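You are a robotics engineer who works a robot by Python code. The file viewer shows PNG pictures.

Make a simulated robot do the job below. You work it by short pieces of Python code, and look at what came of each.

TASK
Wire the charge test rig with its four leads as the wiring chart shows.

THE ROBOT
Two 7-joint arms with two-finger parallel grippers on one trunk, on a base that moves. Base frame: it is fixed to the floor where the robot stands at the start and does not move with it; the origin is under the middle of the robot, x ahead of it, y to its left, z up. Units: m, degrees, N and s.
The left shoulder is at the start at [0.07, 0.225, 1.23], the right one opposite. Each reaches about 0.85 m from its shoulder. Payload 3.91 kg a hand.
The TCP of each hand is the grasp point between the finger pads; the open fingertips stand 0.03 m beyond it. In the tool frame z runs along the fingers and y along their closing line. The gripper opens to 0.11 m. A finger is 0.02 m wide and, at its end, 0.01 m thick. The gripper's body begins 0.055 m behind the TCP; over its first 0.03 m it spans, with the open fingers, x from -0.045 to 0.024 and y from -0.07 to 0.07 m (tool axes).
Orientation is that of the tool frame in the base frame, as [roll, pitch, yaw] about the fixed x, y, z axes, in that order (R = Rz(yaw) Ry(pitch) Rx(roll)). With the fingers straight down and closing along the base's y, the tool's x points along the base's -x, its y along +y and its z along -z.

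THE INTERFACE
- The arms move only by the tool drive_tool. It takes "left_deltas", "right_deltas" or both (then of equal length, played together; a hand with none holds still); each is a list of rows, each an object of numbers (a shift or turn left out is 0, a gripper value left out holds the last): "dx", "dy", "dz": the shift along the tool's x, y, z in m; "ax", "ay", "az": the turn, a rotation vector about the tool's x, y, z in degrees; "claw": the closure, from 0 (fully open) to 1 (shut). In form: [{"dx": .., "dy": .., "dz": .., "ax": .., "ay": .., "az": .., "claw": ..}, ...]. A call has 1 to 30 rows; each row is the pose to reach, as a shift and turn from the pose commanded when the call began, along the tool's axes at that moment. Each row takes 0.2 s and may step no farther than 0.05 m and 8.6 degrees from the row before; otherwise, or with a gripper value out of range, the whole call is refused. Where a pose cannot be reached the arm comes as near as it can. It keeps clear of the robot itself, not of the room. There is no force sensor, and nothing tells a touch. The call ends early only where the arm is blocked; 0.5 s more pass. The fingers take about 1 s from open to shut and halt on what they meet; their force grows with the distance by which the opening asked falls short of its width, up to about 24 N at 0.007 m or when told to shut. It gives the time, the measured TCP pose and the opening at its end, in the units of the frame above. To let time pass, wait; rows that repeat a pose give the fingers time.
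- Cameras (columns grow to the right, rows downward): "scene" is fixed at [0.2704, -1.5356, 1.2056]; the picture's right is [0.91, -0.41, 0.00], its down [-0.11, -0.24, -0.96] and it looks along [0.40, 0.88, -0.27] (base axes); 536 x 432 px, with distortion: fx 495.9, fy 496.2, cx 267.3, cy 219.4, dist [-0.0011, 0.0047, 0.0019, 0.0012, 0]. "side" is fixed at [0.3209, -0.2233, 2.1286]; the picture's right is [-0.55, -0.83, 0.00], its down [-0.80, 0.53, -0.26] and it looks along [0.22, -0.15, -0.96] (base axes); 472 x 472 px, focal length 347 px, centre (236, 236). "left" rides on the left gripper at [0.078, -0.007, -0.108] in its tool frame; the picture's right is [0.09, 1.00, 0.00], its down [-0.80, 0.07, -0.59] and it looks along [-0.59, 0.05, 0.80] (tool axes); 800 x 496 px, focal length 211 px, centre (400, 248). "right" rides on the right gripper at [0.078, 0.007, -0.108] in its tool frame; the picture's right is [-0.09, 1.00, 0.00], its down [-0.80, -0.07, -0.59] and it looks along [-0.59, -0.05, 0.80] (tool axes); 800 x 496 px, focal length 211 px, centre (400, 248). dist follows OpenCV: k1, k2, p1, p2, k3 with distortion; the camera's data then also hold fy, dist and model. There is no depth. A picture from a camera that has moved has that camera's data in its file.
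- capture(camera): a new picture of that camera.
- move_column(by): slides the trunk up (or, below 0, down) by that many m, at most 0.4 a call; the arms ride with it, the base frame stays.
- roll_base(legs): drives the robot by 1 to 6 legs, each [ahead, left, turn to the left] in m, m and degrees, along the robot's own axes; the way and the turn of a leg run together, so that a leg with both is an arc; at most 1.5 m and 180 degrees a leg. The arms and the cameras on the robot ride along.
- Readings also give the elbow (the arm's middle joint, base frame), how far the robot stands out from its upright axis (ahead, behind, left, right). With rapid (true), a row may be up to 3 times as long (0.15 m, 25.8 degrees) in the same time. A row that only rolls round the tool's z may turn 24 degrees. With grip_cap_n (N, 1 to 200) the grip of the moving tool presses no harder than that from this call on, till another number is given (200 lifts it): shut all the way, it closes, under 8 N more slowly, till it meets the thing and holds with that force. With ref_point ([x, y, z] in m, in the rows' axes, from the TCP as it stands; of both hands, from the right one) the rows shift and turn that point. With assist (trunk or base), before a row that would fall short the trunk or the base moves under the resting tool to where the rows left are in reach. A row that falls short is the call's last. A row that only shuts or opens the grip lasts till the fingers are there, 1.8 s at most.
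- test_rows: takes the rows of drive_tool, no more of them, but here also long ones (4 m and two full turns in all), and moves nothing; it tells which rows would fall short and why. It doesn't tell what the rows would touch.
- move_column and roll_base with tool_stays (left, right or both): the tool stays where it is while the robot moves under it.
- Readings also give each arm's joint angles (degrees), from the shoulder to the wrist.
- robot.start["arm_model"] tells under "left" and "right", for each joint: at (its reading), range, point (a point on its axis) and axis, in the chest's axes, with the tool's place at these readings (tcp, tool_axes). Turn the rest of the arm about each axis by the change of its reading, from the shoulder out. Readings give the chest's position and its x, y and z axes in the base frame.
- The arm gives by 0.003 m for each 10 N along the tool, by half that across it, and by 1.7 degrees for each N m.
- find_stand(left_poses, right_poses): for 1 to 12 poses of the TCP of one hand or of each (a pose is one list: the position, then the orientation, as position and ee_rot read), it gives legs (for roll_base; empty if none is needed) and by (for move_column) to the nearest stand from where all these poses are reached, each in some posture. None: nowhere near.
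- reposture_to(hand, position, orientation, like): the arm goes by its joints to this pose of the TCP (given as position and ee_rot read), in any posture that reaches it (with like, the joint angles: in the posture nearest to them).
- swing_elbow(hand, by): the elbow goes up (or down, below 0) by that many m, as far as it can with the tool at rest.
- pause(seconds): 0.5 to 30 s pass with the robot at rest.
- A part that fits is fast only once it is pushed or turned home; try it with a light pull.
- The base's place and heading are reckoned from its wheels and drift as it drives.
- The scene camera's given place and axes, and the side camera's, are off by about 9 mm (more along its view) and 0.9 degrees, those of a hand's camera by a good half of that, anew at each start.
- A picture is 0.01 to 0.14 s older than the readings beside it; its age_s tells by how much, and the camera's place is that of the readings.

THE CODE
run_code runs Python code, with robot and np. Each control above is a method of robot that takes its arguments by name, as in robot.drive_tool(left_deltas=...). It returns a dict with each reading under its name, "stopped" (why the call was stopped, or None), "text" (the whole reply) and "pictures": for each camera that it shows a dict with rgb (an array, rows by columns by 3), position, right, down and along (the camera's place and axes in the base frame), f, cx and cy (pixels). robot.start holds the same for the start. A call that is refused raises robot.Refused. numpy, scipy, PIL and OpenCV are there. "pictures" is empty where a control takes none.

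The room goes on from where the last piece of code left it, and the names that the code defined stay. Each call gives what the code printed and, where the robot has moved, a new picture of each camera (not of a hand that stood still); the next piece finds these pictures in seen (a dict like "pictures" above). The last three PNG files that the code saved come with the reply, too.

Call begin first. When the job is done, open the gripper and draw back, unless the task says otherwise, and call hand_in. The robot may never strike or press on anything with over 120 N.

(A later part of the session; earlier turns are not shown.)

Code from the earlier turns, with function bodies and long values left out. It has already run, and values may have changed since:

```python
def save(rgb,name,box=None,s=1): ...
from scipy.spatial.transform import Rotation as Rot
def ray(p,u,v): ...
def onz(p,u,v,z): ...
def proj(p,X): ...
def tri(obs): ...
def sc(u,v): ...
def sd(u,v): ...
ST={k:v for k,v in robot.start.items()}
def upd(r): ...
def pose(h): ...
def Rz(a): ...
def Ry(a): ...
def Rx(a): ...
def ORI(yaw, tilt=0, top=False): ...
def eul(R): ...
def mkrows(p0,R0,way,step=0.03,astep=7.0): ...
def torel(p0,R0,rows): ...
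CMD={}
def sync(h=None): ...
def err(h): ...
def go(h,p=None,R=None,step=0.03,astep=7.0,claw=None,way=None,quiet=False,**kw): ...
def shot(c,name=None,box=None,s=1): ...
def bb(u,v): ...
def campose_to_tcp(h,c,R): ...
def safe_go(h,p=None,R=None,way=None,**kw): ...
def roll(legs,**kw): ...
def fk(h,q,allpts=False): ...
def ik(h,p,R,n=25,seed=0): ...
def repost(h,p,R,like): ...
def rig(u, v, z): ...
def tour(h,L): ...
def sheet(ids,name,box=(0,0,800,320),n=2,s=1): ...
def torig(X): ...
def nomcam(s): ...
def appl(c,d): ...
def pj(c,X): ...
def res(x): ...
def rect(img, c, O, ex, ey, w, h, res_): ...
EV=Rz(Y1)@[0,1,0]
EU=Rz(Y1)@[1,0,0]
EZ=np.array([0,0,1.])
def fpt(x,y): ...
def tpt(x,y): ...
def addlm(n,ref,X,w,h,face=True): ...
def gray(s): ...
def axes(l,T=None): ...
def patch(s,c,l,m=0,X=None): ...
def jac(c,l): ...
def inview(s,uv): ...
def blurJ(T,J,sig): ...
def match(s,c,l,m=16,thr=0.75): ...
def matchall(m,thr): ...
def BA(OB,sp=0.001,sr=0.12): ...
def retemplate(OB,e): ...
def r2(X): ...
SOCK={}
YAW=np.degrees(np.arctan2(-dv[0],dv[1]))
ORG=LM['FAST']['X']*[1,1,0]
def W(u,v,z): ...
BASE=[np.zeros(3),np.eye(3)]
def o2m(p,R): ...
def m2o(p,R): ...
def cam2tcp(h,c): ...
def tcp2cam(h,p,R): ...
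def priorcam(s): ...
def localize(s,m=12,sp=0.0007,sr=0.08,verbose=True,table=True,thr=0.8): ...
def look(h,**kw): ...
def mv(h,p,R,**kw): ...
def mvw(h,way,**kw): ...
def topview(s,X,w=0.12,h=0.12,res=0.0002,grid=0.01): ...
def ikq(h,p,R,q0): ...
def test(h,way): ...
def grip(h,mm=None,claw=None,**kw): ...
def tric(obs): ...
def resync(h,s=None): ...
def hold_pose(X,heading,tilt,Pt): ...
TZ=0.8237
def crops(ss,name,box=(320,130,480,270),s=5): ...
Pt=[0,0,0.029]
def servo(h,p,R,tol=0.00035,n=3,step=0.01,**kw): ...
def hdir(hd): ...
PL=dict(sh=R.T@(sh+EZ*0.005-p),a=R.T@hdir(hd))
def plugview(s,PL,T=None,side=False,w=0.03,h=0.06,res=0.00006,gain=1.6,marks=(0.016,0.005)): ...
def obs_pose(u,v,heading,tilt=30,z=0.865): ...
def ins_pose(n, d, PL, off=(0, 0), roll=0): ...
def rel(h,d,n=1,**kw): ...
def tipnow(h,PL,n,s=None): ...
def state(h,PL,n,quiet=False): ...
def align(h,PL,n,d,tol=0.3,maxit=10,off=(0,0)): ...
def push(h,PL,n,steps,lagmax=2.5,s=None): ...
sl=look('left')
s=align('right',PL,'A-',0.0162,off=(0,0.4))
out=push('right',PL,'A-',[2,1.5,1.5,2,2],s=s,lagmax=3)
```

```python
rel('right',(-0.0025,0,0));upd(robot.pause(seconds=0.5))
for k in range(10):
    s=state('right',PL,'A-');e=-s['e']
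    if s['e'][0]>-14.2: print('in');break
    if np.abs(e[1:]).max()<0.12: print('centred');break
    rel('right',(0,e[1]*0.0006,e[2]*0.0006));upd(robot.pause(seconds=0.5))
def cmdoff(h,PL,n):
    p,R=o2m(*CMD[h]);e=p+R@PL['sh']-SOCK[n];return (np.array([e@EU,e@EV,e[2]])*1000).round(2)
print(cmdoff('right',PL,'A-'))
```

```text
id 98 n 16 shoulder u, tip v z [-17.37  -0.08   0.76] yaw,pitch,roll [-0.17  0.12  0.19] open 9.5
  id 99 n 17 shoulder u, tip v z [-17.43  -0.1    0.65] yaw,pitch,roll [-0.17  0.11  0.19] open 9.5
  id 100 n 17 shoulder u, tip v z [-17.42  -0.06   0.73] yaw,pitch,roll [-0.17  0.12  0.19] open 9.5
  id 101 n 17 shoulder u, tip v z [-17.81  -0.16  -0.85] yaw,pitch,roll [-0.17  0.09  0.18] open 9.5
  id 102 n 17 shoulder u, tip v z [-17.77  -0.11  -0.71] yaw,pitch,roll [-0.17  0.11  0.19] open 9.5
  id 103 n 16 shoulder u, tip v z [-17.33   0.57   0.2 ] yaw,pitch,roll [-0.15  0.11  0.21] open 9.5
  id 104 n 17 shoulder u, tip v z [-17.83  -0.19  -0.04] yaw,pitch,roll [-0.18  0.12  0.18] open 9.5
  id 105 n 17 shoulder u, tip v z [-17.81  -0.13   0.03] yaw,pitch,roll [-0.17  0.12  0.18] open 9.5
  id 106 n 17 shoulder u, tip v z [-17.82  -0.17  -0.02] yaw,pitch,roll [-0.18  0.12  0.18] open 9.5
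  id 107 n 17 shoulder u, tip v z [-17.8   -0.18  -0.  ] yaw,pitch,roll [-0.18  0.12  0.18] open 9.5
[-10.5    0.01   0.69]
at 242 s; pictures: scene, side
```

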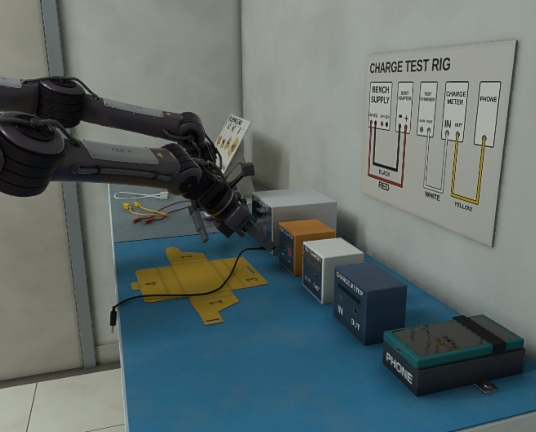

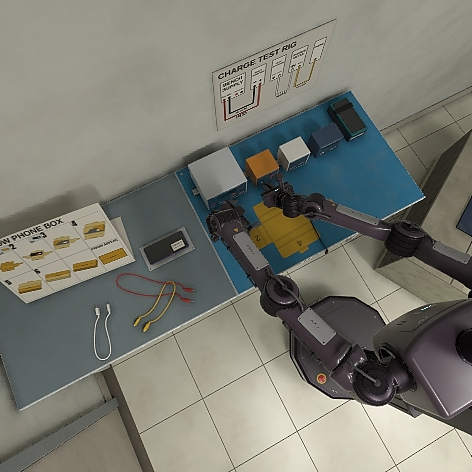

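```python
s=state('right',PL,'A-');CMD['right']=m2o(*s['T'])
p,R=CMD['right']
print(test('right',[(p+EU*0.005,R)]));print(test('right',[(p+EU*0.02,R)]));print(test('right',[(p+EU*0.05,R)]))
r=rel('right',(0.002,0,0),step=0.001);print(r['text']);s=state('right',PL,'A-')
upd(robot.pause(seconds=0.5));s=state('right',PL,'A-')
```

```text
id 108 n 17 shoulder u, tip v z [-17.8    0.45   0.07] yaw,pitch,roll [-0.17  0.11  0.19] open 9.5
every row is in reach
right hand would fall short: row 1 (row 1: the arm is stretched; short by 0.019 m and 0.0 degrees; the last pose is in reach with the trunk moved by -0.1 m; with assist the robot looks for a place from which the rows are in reach)
right hand would fall short: row 1, 2 (row 1: the arm is stretched; short by 0.023 m and 0.0 degrees; no clear posture reaches the last pose from here; it does with the base 0.1 m ahead and 0.0 to the left; with assist the robot looks for a place from which the rows are in reach)
time_s: 243.1
left_position: [0.6512, -0.4834, 0.8856]
left_ee_rot: [-179.8, 40.3, 97.7]
left_opening: 0.1099
left_joint angles: [81.1, 19.9, -109.4, 19.7, -52.9, 54.7, 31.6]
left_elbow: [0.3184, -0.374, 1.1704]
right_position: [0.6798, -0.624, 0.8902]
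right_ee_rot: [-179.7, -45.0, -7.5]
right_opening: 0.0095
right_joint angles: [66.7, -18.6, -66.2, 21.5, -17.7, -45.5, -99.7]
right_elbow: [0.2469, -0.7862, 1.1197]
right joints allow a turn about the tool's z of: [20.0, -10.0]
trunk travel left (down, up): [-0.718, 0.222]
robot x, y, heading: [-0.0679, -0.6353, -6.9]
stands out: [0.769, 0.265, 0.413, 0.293]
chest position: [-0.0611, -0.6345, 1.2229]
chest axes: [[0.9924, -0.1229, -0.0057], [0.1229, 0.9924, -0.0017], [0.0058, 0.001, 1.0]]
  id 109 n 16 shoulder u, tip v z [-16.44   0.8   -0.14] yaw,pitch,roll [-0.17  0.09  0.17] open 9.5
  id 110 n 16 shoulder u, tip v z [-16.44   0.76  -0.15] yaw,pitch,roll [-0.16  0.09  0.18] open 9.5
at 244 s; pictures: scene, side
```

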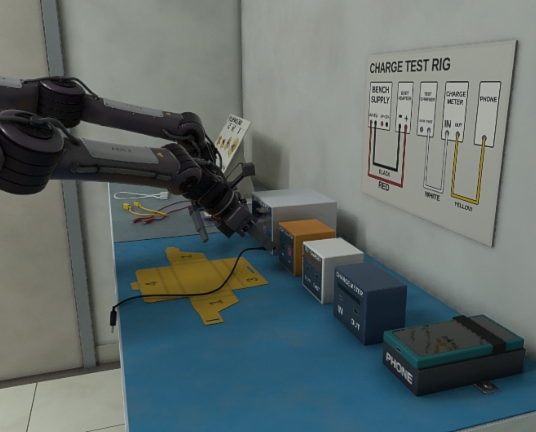

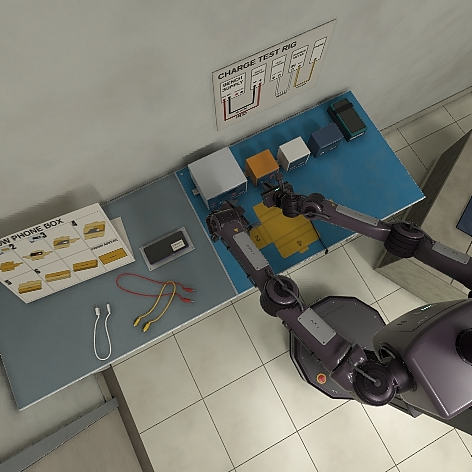

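```python
rel('right',(-0.04,0,0.01),step=0.01)
mvw('left',[obs_pose(-0.12,0.34,-75,20,0.95),(W(-0.18,0.42,1.03),ORI(YAW+50,0,True)),(W(-0.28,0.42,1.08),ORI(YAW,35,True))])
r=roll([[0.10,0.02,0]],tool_stays='right')
r=upd(robot.move_column(by=-0.06,tool_stays='right'));sync();print(r['stopped'],ST['right_joint angles'],ST['left_joint angles'])
def rebase(hs=('left','right'),m=40):
    # update map<-odometry from visual localisation
    ds=[]
    for h in hs:
        s=shot(h);localize(s,m=m,sp=0.01,sr=0.7,thr=0.85,table=False)
        if s['n']>=6: ds.append((s['c'],priorcam(s)))
    if not ds: print('no fix');return
    yaw=np.mean([Rot.from_matrix(c[1]@c0[1].T).as_rotvec(degrees=True)[2] for c,c0 in ds]);Rr=Rz(yaw)
    t=np.mean([c[0]-Rr@c0[0] for c,c0 in ds],0);t[2]=0
    BASE[0],BASE[1]=Rr@BASE[0]+t,Rr@BASE[1];print('rebase yaw',round(yaw,2),'shift at rig',((Rr@ORG+t-ORG)*1000).round(1))
rebase();rebase(m=12)
```

```text
left [ 0.4792 -0.3546  1.081 ] err mm [-0.1  3.9  1. ] deg [-0.09 -0.09  0.25] open 0.1099 J [138.5, 79.2, -126.1, 120.6, -68.7, -9.4, -51.1]
None [0.0356, -0.6275, -6.9] [0.5813, -0.3465, 1.0808] [0.6423, -0.6196, 0.9001]
None [48.4, 3.2, -56.7, 83.6, -31.0, -81.5, -92.1] [139.0, 79.1, -126.4, 120.5, -68.7, -9.3, -51.1]
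loc 111 left n 10 med 0.04 d [-1.3  1.7 -0.6] [-0.01 -0.   -0.01] tcp [-182.5  446.  1022. ]
loc 112 right n 26 med 0.05 d [-0.8  0.2  0.3] [-0.23  0.09 -0.01] tcp [-88.2 183.  901.7]
rebase yaw 0.01 shift at rig [-0.7  1.1  0. ]
loc 113 left n 10 med 0.04 d [-0.3  0.8 -0.6] [-0.02  0.    0.  ] tcp [-182.5  446.  1022. ]
loc 114 right n 26 med 0.05 d [ 0.2 -0.8  0.4] [-0.23  0.09 -0.  ] tcp [-88.2 183.  901.7]
rebase yaw 0.0 shift at rig [ 0. -0.  0.]
at 255 s; pictures: scene, right, left, side
```

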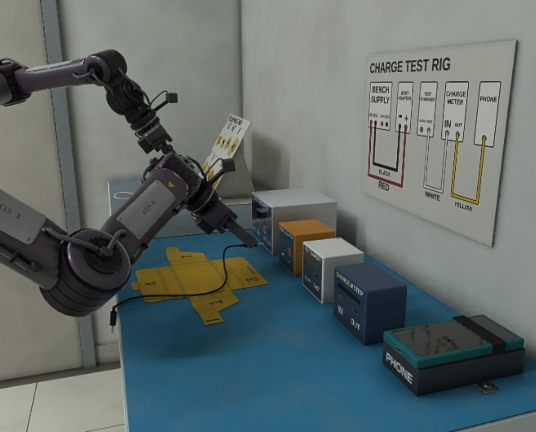

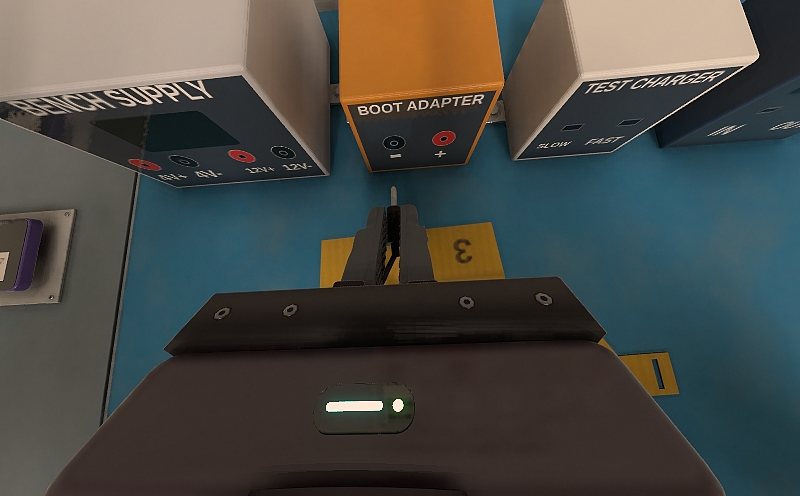

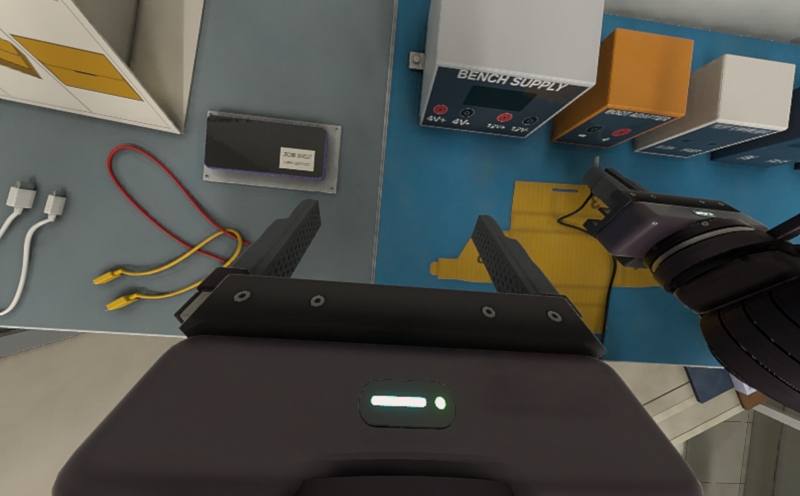

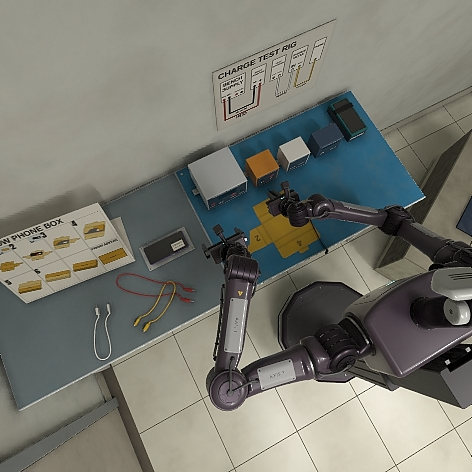

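```python
print(ST['right_elbow'])
r=upd(robot.swing_elbow(hand='right',by=0.15));sync('right');print(r['stopped'],ST['right_elbow'],ST['right_joint angles'])
print(test('right',[m2o(*ins_pose('A-',-0.02,PL))]))
s=resync('right');go('right',*m2o(*ins_pose('A-',0.022,PL)),step=0.01)
s=align('right',PL,'A-',0.0175)
print(ST['right_elbow'],ST['right_joint angles'])
out=push('right',PL,'A-',[2,2,2,3,3],s=s,lagmax=3)
save(np.hstack([plugview(x,PL,res=0.0001) for x in out]),'a.png')
```

```text
[0.3055, -0.8888, 0.9724]
None [0.3696, -0.8862, 1.1188] [81.8, 1.6, -89.6, 75.4, -69.7, -50.5, -25.6]
every row is in reach
loc 115 right n 29 med 0.07 d [-0.2 -0.8  0.2] [-0.12 -0.05 -0.04] tcp [-87.9 182.  901.2]
right [ 0.6758 -0.6238  0.8917] err mm [1.  1.1 0.5] deg [ 0.16 -0.43 -0.02] open 0.0095 J [82.3, 0.2, -91.8, 67.6, -61.7, -46.8, -33.6]
  id 116 n 20 shoulder u, tip v z [-21.59   0.81   1.01] yaw,pitch,roll [-0.08  0.12  0.22] open 9.5
  id 117 n 18 shoulder u, tip v z [-18.13  -0.11  -1.04] yaw,pitch,roll [-0.08  0.02  0.12] open 9.5
  id 118 n 17 shoulder u, tip v z [-17.52   0.17   0.31] yaw,pitch,roll [-0.06  0.03  0.12] open 9.5
  id 119 n 16 shoulder u, tip v z [-17.12   0.43  -0.46] yaw,pitch,roll [-0.07  0.01  0.11] open 9.5
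  id 120 n 16 shoulder u, tip v z [-17.18   0.37  -0.56] yaw,pitch,roll [-0.07 -0.    0.12] open 9.5
  id 121 n 16 shoulder u, tip v z [-17.45  -0.33   0.45] yaw,pitch,roll [-0.09  0.01  0.11] open 9.5
  id 122 n 17 shoulder u, tip v z [-17.58   0.16   0.37] yaw,pitch,roll [-0.07  0.01  0.12] open 9.5
  id 123 n 16 shoulder u, tip v z [-17.54   0.1    0.38] yaw,pitch,roll [-0.08  0.01  0.11] open 9.5
  id 124 n 16 shoulder u, tip v z [-17.53   0.08   0.38] yaw,pitch,roll [-0.08  0.01  0.11] open 9.5
  id 125 n 18 shoulder u, tip v z [-17.65   0.54  -0.71] yaw,pitch,roll [-0.06  0.01  0.12] open 9.5
  id 126 n 17 shoulder u, tip v z [-17.9   -0.15   0.33] yaw,pitch,roll [-0.08  0.02  0.12] open 9.5
[0.3745, -0.8753, 1.122] [82.4, 0.1, -92.0, 66.7, -61.1, -46.3, -34.5]
  id 127 n 15 shoulder u, tip v z [-16.08  -0.73   0.15] yaw,pitch,roll [-0.08  0.03  0.11] open 9.5
     sent 2 lag 0.18
  id 128 n 14 shoulder u, tip v z [-13.62  -0.34  -0.86] yaw,pitch,roll [-0.08  0.03  0.12] open 9.5
     sent 4 lag -0.28
  id 129 n 14 shoulder u, tip v z [-11.57   0.11   0.12] yaw,pitch,roll [0.02 0.16 0.17] open 9.5
     sent 6 lag -0.32
  id 130 n 14 shoulder u, tip v z [-10.25   0.11   0.05] yaw,pitch,roll [0.01 0.13 0.1 ] open 9.5
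     sent 9 lag 1.35
  id 131 n 12 shoulder u, tip v z [-7.23  0.1   0.09] yaw,pitch,roll [ 0.03 -0.09  0.06] open 9.5
     sent 12 lag 1.33
at 276 s; pictures: scene, right, side, a.png
```

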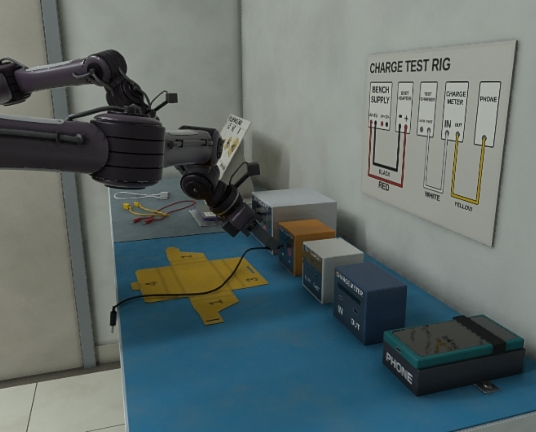

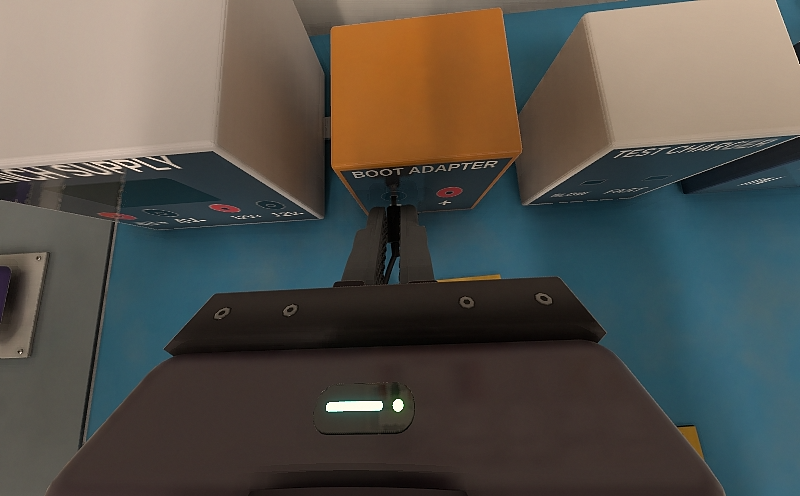

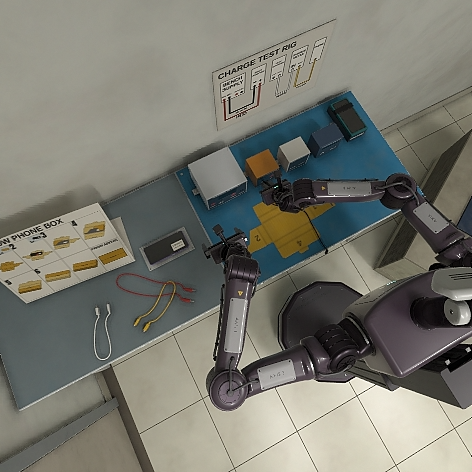

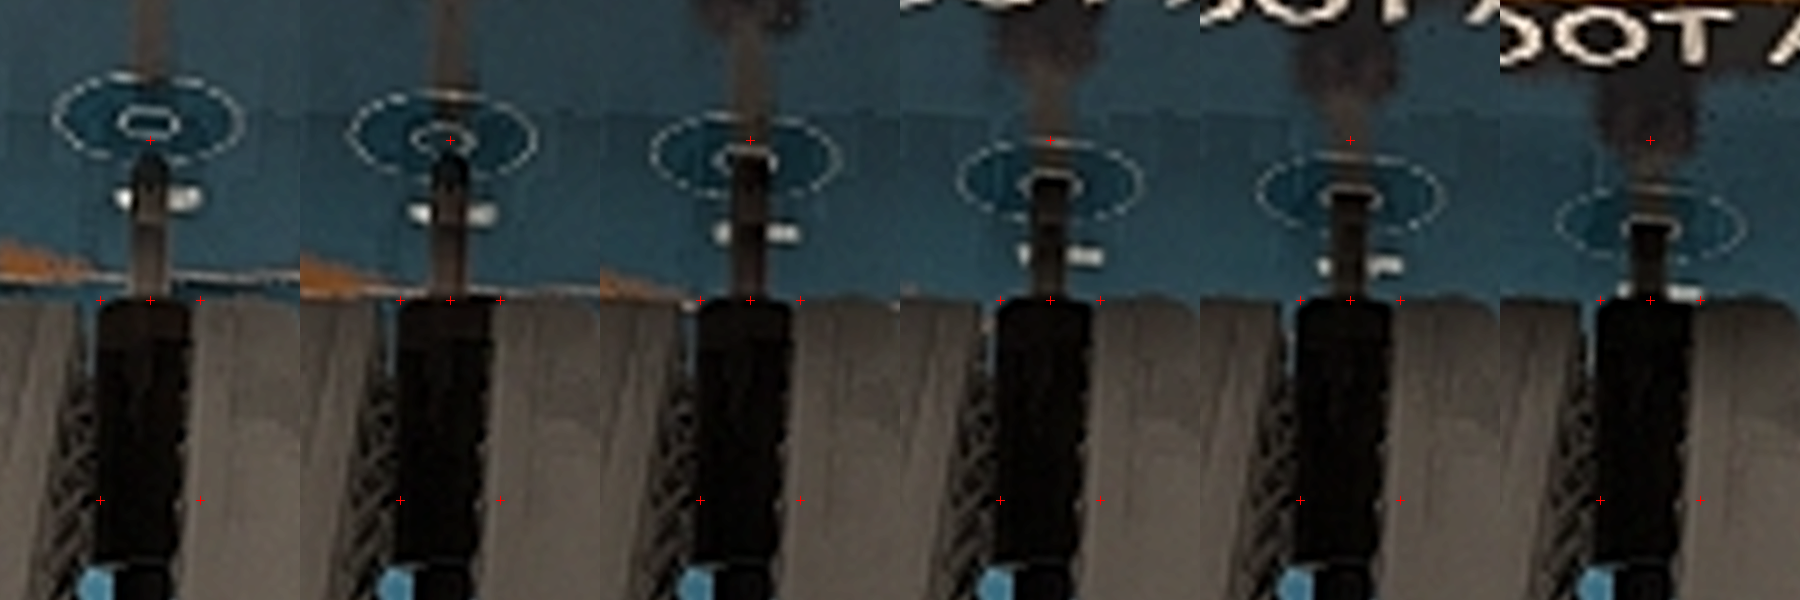

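```python
out=push('right',PL,'A-',[3,2,2,1.5,1.5,1.5],lagmax=3)
save(np.hstack([plugview(x,PL,res=0.0001,gain=2.2) for x in out]),'a.png')
```

```text
id 132 n 12 shoulder u, tip v z [-7.23  0.1   0.09] yaw,pitch,roll [ 0.03 -0.09  0.06] open 9.5
  id 133 n 12 shoulder u, tip v z [-5.06  0.11  0.08] yaw,pitch,roll [ 0.02 -0.01  0.13] open 9.5
     sent 3 lag 0.83
  id 134 n 11 shoulder u, tip v z [-4.16  0.12  0.07] yaw,pitch,roll [-0.02 -0.33 -0.02] open 9.5
     sent 5 lag 1.93
  id 135 n 10 shoulder u, tip v z [-3.23  0.15  0.05] yaw,pitch,roll [ 0.01 -0.44 -0.08] open 9.5
     sent 7 lag 3.0
at 280 s; pictures: scene, right, side, a.png
```

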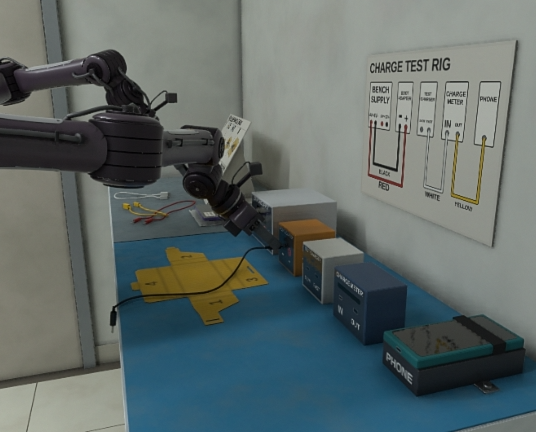

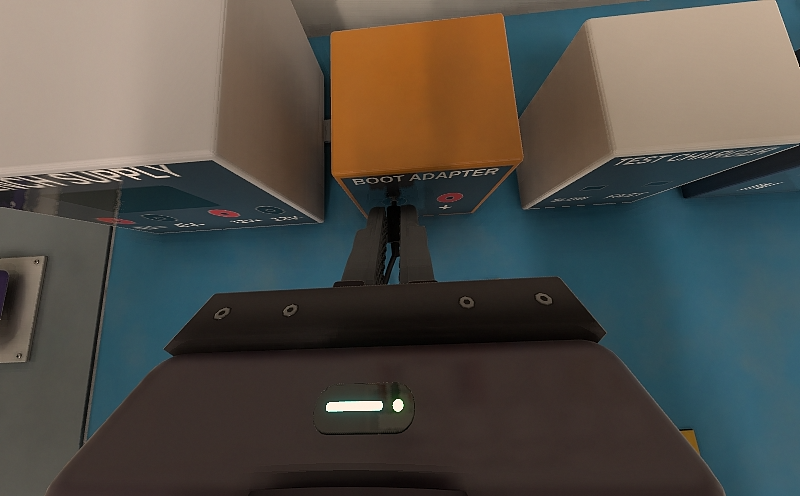

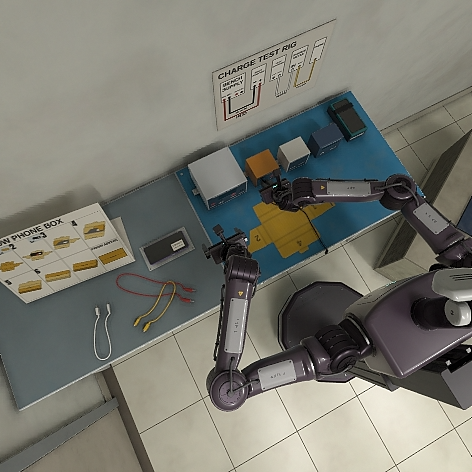

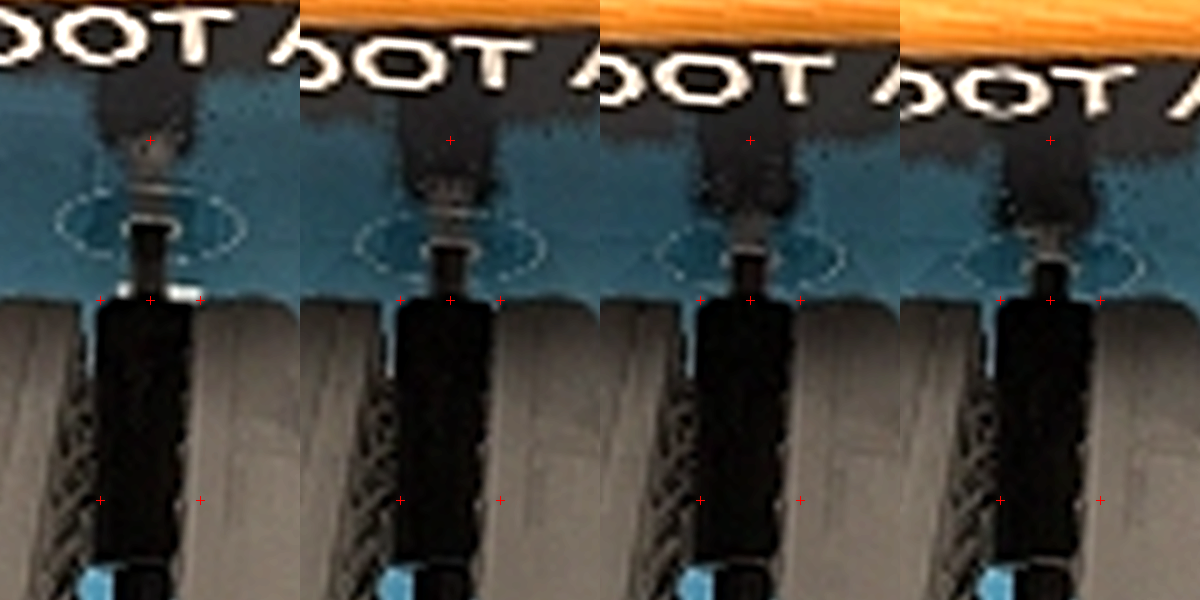

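```python
out=push('right',PL,'A-',[1.5,1.5,1.5,1.5,1.5],lagmax=3)
save(np.hstack([plugview(x,PL,res=0.0001,gain=2.2) for x in out]),'a.png');print(cmdoff('right',PL,'A-'))
```

```text
id 136 n 10 shoulder u, tip v z [-3.24  0.15  0.05] yaw,pitch,roll [ 0.01 -0.44 -0.08] open 9.5
  id 137 n 10 shoulder u, tip v z [-2.88  0.15  0.05] yaw,pitch,roll [ 0.01 -0.28 -0.06] open 9.5
     sent 1.5 lag 1.14
  id 138 n 10 shoulder u, tip v z [0.24 0.11 0.  ] yaw,pitch,roll [ 0.03 -0.19 -0.04] open 9.5
     sent 3.0 lag -0.47
  id 139 n 10 shoulder u, tip v z [1.19 0.06 0.01] yaw,pitch,roll [ 0.05 -0.21 -0.04] open 9.5
     sent 4.5 lag 0.08
  id 140 n 9 shoulder u, tip v z [ 1.2   0.11 -0.05] yaw,pitch,roll [ 0.12 -0.42 -0.08] open 9.5
     sent 6.0 lag 1.56
  id 141 n 9 shoulder u, tip v z [ 1.22  0.13 -0.08] yaw,pitch,roll [ 0.17 -0.54 -0.09] open 9.5
     sent 7.5 lag 3.04
[ 8.31 -1.71 -0.3 ]
at 285 s; pictures: scene, right, side, a.png
```

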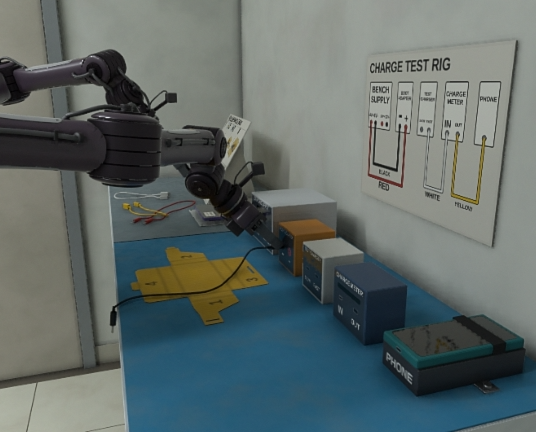

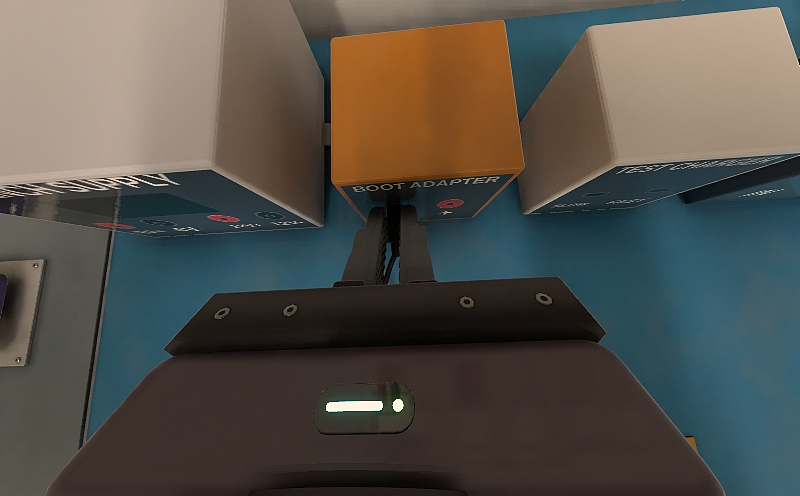

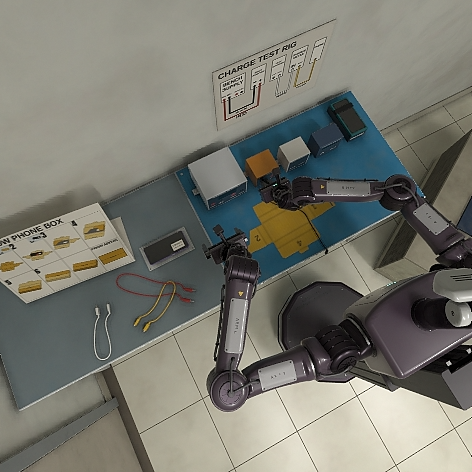

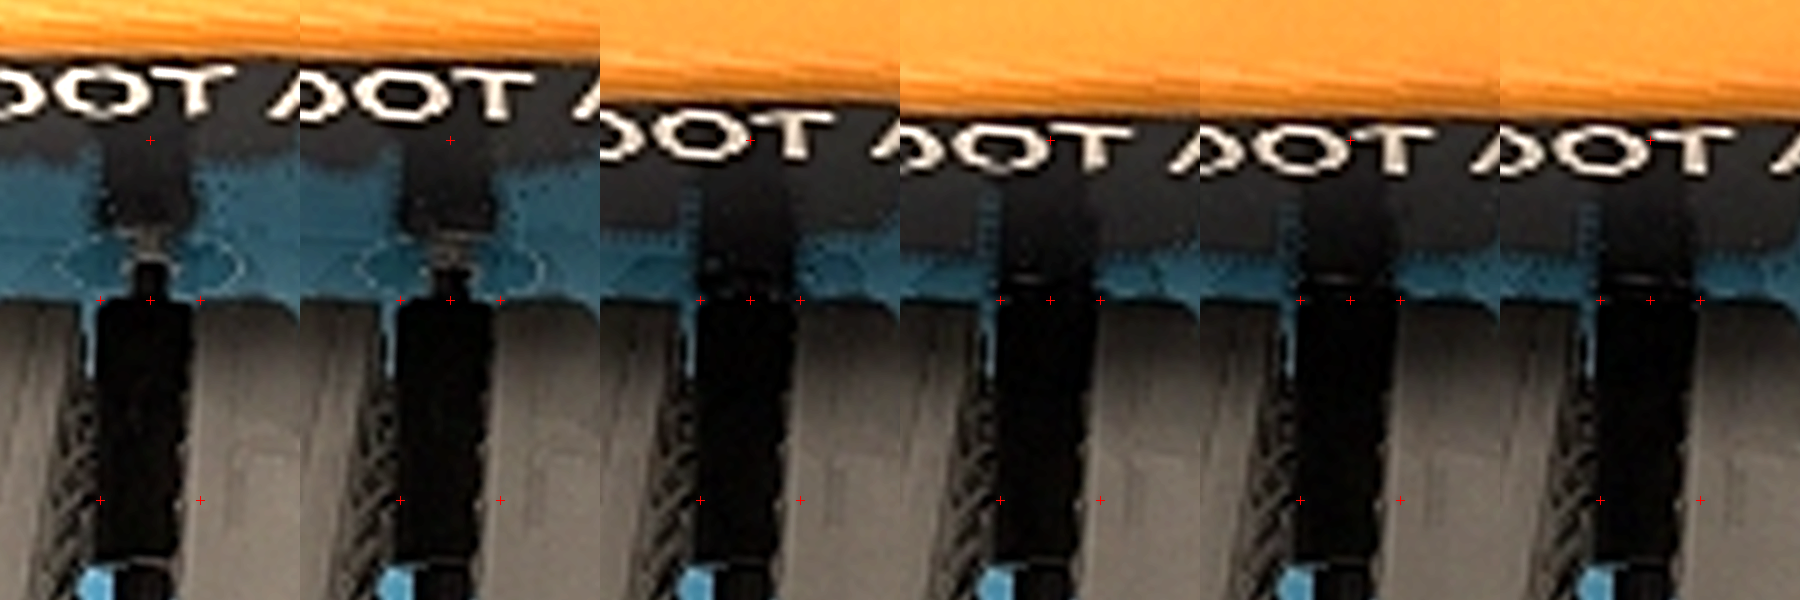

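```python
def step_u(h,PL,n,mm):
    rel(h,(mm/1000,0,0),step=0.002);upd(robot.pause(seconds=0.5));s=state(h,PL,n);print('     cmd',cmdoff(h,PL,n));return s
o=[step_u('right',PL,'A-',x) for x in(-4,-3,-1.5,-1.0)]
```

```text
id 142 n 10 shoulder u, tip v z [ 1.24  0.07 -0.01] yaw,pitch,roll [ 0.1  -0.13  0.01] open 9.5
     cmd [ 4.31 -1.71 -0.3 ]
  id 143 n 10 shoulder u, tip v z [ 1.23  0.07 -0.01] yaw,pitch,roll [0.04 0.09 0.05] open 9.5
     cmd [ 1.31 -1.71 -0.3 ]
  id 144 n 10 shoulder u, tip v z [1.22 0.05 0.01] yaw,pitch,roll [0.08 0.29 0.17] open 9.5
     cmd [-0.19 -1.71 -0.3 ]
  id 145 n 10 shoulder u, tip v z [1.22 0.02 0.01] yaw,pitch,roll [0.06 0.28 0.18] open 9.5
     cmd [-1.19 -1.71 -0.3 ]
at 289 s; pictures: scene, side
```

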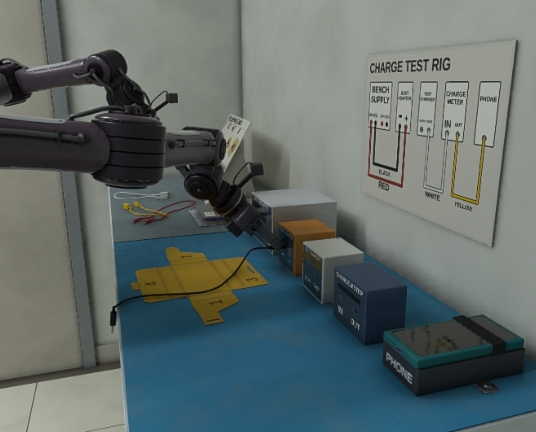

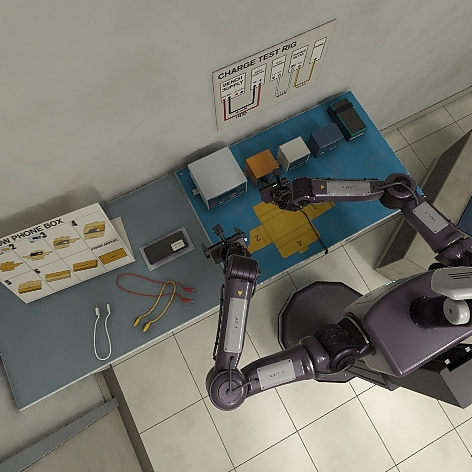

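```python
step_u('right',PL,'A-',2.2)
grip('right',22);s=resync('right');p,R=s['T']
mv('right',p-EU*0.012+EZ*0.035,R,step=0.01)
s=look('right');save(s['rgb'],'a.png',(300,110,500,270),5)
mv('right',*hold_pose(W(-0.24,0.05,TZ+0.15),0,35,Pt))
grip('right',claw=0)
s=look('right');save(topview(s,W(-0.2,0.1,TZ),0.5,0.45,0.0005,0.05),'b.png')
```

```text
id 146 n 10 shoulder u, tip v z [1.22 0.01 0.  ] yaw,pitch,roll [0.13 0.06 0.19] open 9.5
     cmd [ 1.01 -1.71 -0.3 ]
grip right 22.3 None
loc 147 right n 10 med 0.05 d [-0.9  0.2  0.3] [-0.04 -0.05  0.01] tcp [-29.2 180.7 890.7]
right [ 0.6866 -0.6278  0.927 ] err mm [ 0.  -0.5  1.3] deg [ 0.03 -0.05  0.01] open 0.0223 J [85.1, 0.1, -88.7, 66.2, -65.1, -44.8, -34.6]
loc 148 right n 10 med 0.07 d [0.2 0.1 0.2] [ 0.    0.01 -0.06] tcp [-41.4 180.4 927. ]
right [ 0.4581 -0.7281  0.9966] err mm [ 1.8  1.4 -0.9] deg [-0.01 -0.1   0.02] open 0.0223 J [123.5, 20.7, -106.4, 128.6, -77.6, -11.9, 17.1]
grip right 109.7 None
loc 149 right n 33 med 0.08 d [-0.2  0.7 -0.7] [ 0.08  0.   -0.08] tcp [-255.9   51.5  998.4]
at 296 s; pictures: scene, right, side, a.png, b.png
```

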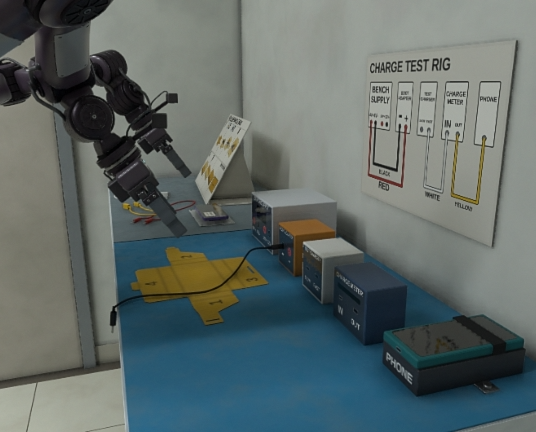

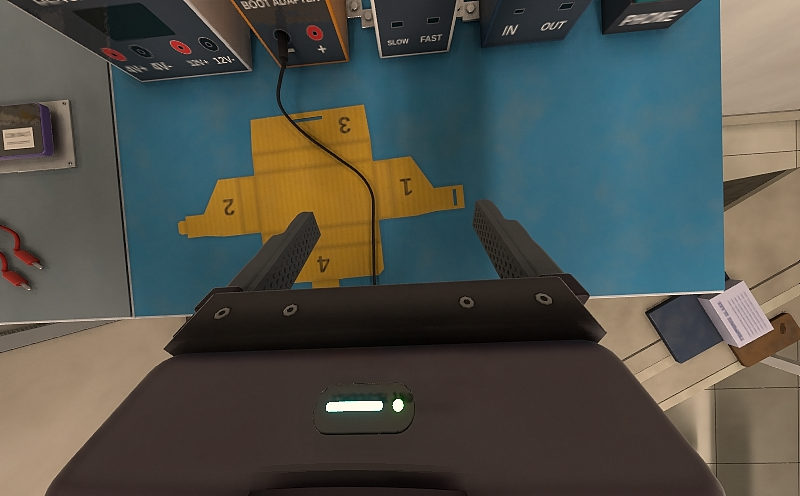

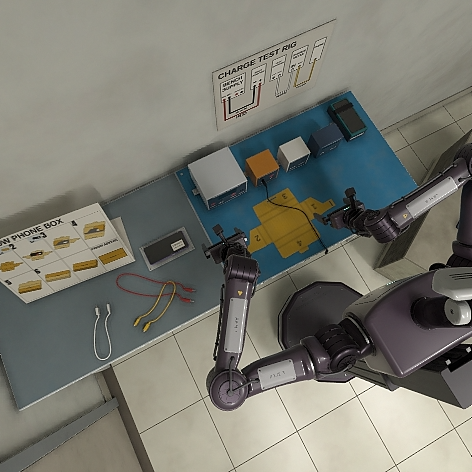

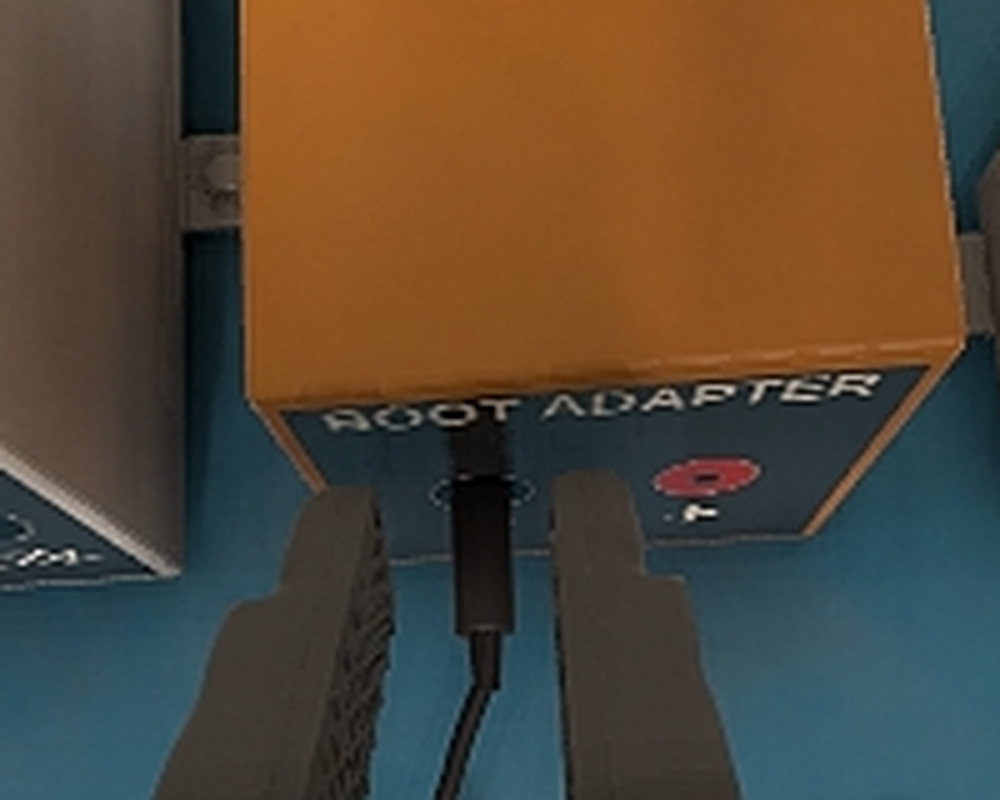

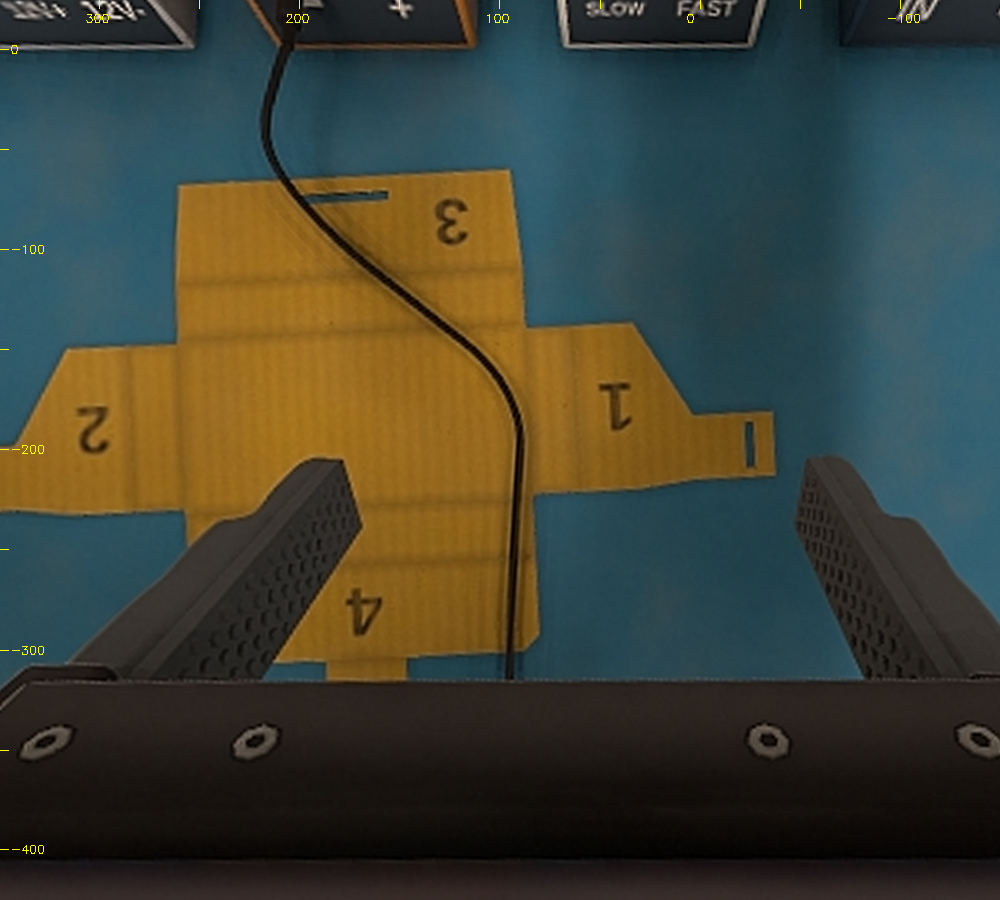

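```python
mv('right',*hold_pose(W(-0.16,-0.2,TZ+0.2),0,35,Pt))
grip('left',30)
mvw('left',[hold_pose(W(-0.22,0.3,TZ+0.16),60,0,Pt),hold_pose(W(-0.28,0.18,TZ+0.1),130,0,Pt),hold_pose(W(-0.325,0.095,TZ+0.04),180,0,Pt)])
s=resync('left');save(topview(s,W(-0.33,0.095,TZ+0.002),0.14,0.14,0.00016),'b.png')
```

```text
right [ 0.5046 -0.9884  1.0472] err mm [ 0.7 -0.7 -0.3] deg [-0.06  0.21  0.06] open 0.1097 J [133.5, 71.0, -116.6, 121.4, -72.7, -7.4, -41.3]
grip left 30.7 None
NOT MOVED: left hand would fall short: row 24, 25 (row 24: joint 5, 7 at its end (1 is at the shoulder); short by 0.007 m and 3.0 degrees; another posture of the arm reaches the last pose; with assist the robot looks for a place from which the rows are in reach)
loc 150 left n 24 med 0.11 d [-1.1  1.  -1. ] [ 0.03  0.   -0.11] tcp [-181.5  445.9 1020.8]
at 302 s; pictures: scene, right, left, side, b.png
```

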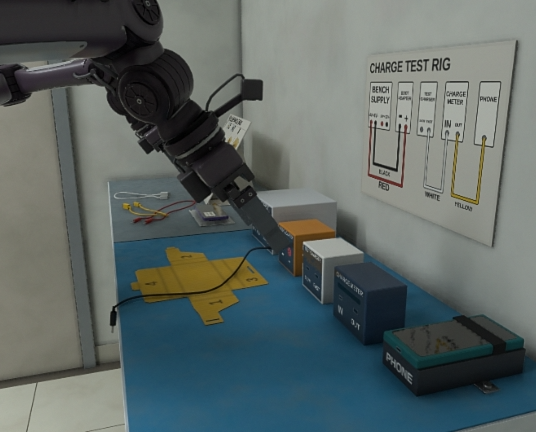

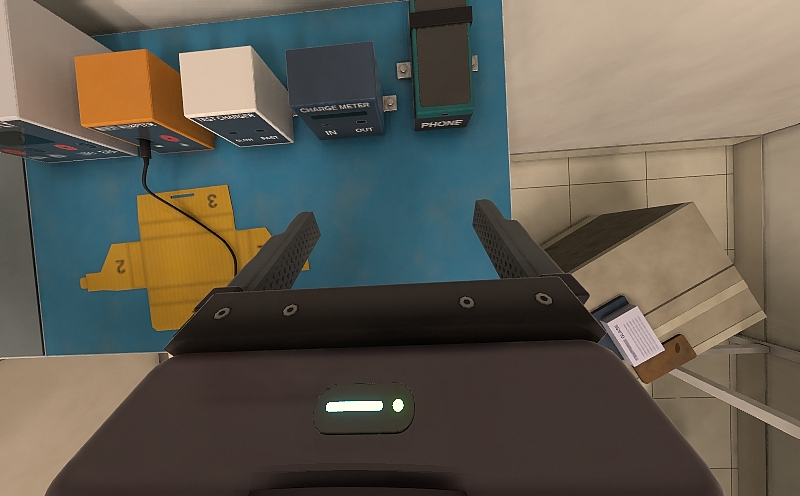

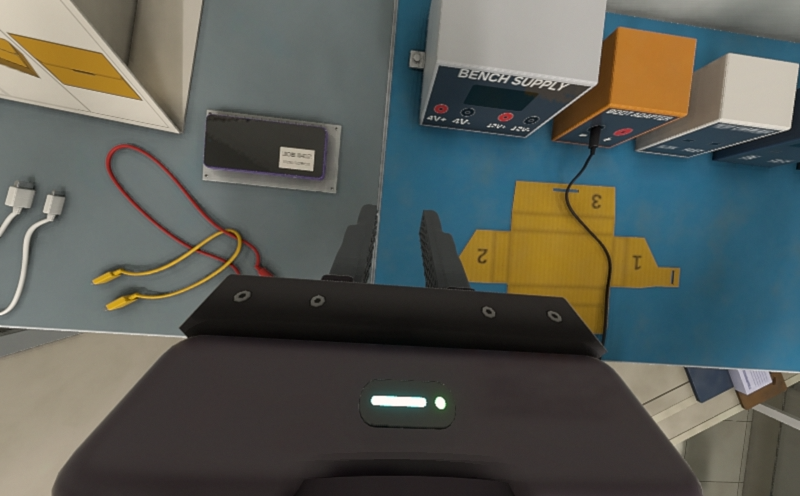

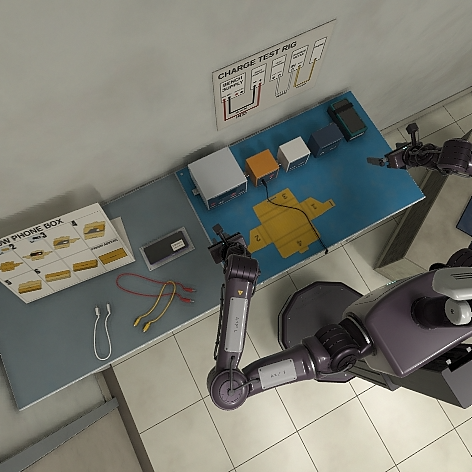

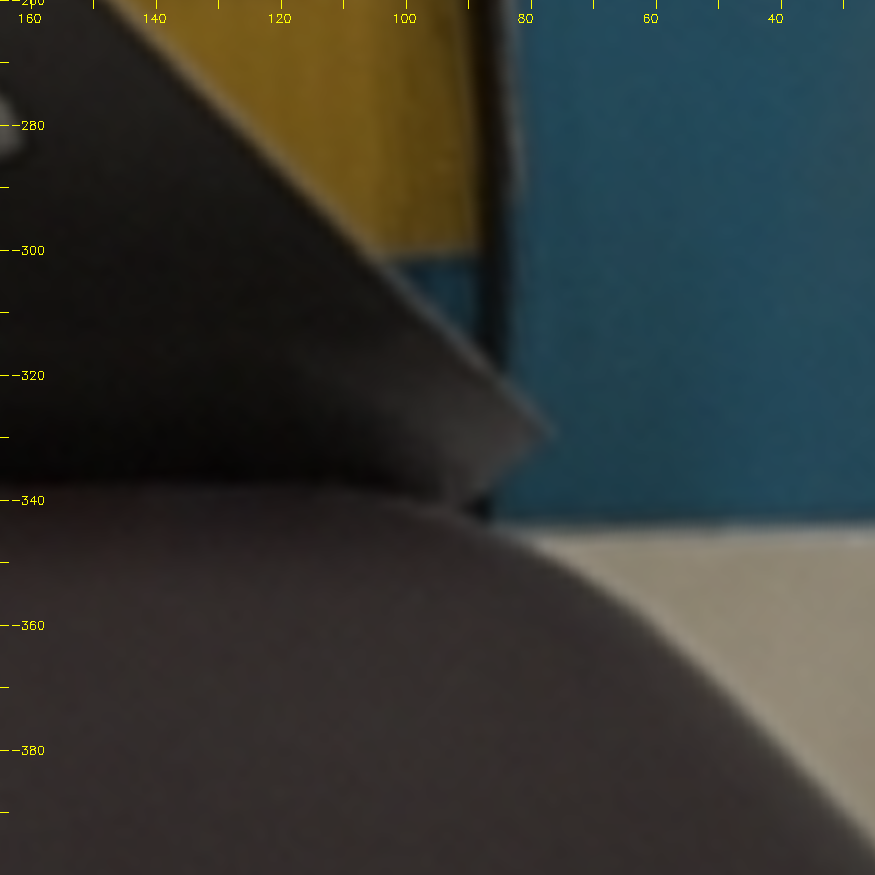

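```python
def column(by,**kw):
    r=upd(robot.move_column(by=by,**kw));sync();print('column',r['stopped'],ST['chest position']);return r
column(0.08)
r=mvw('left',[hold_pose(W(-0.22,0.3,TZ+0.18),60,0,Pt),hold_pose(W(-0.28,0.18,TZ+0.1),130,0,Pt),hold_pose(W(-0.325,0.092,TZ+0.04),168,0,Pt)])
s=resync('left');save(topview(s,W(-0.33,0.095,TZ+0.002),0.14,0.14,0.00016),'b.png')
```

```text
column None [0.0372, -0.6281, 1.2411]
left [ 0.3931 -0.6781  0.893 ] err mm [-0.7  1.1  0.3] deg [-0.03 -0.09 -0.08] open 0.0307 J [93.9, 11.3, -110.1, 107.2, -70.4, -2.2, 172.6]
loc 151 left n 2 med 0.06 d [-0.1 -0.4  0. ] [ 0.02  0.   -0.06] tcp [-326.5   93.8  893.2]
at 310 s; pictures: scene, right, left, side, b.png
```

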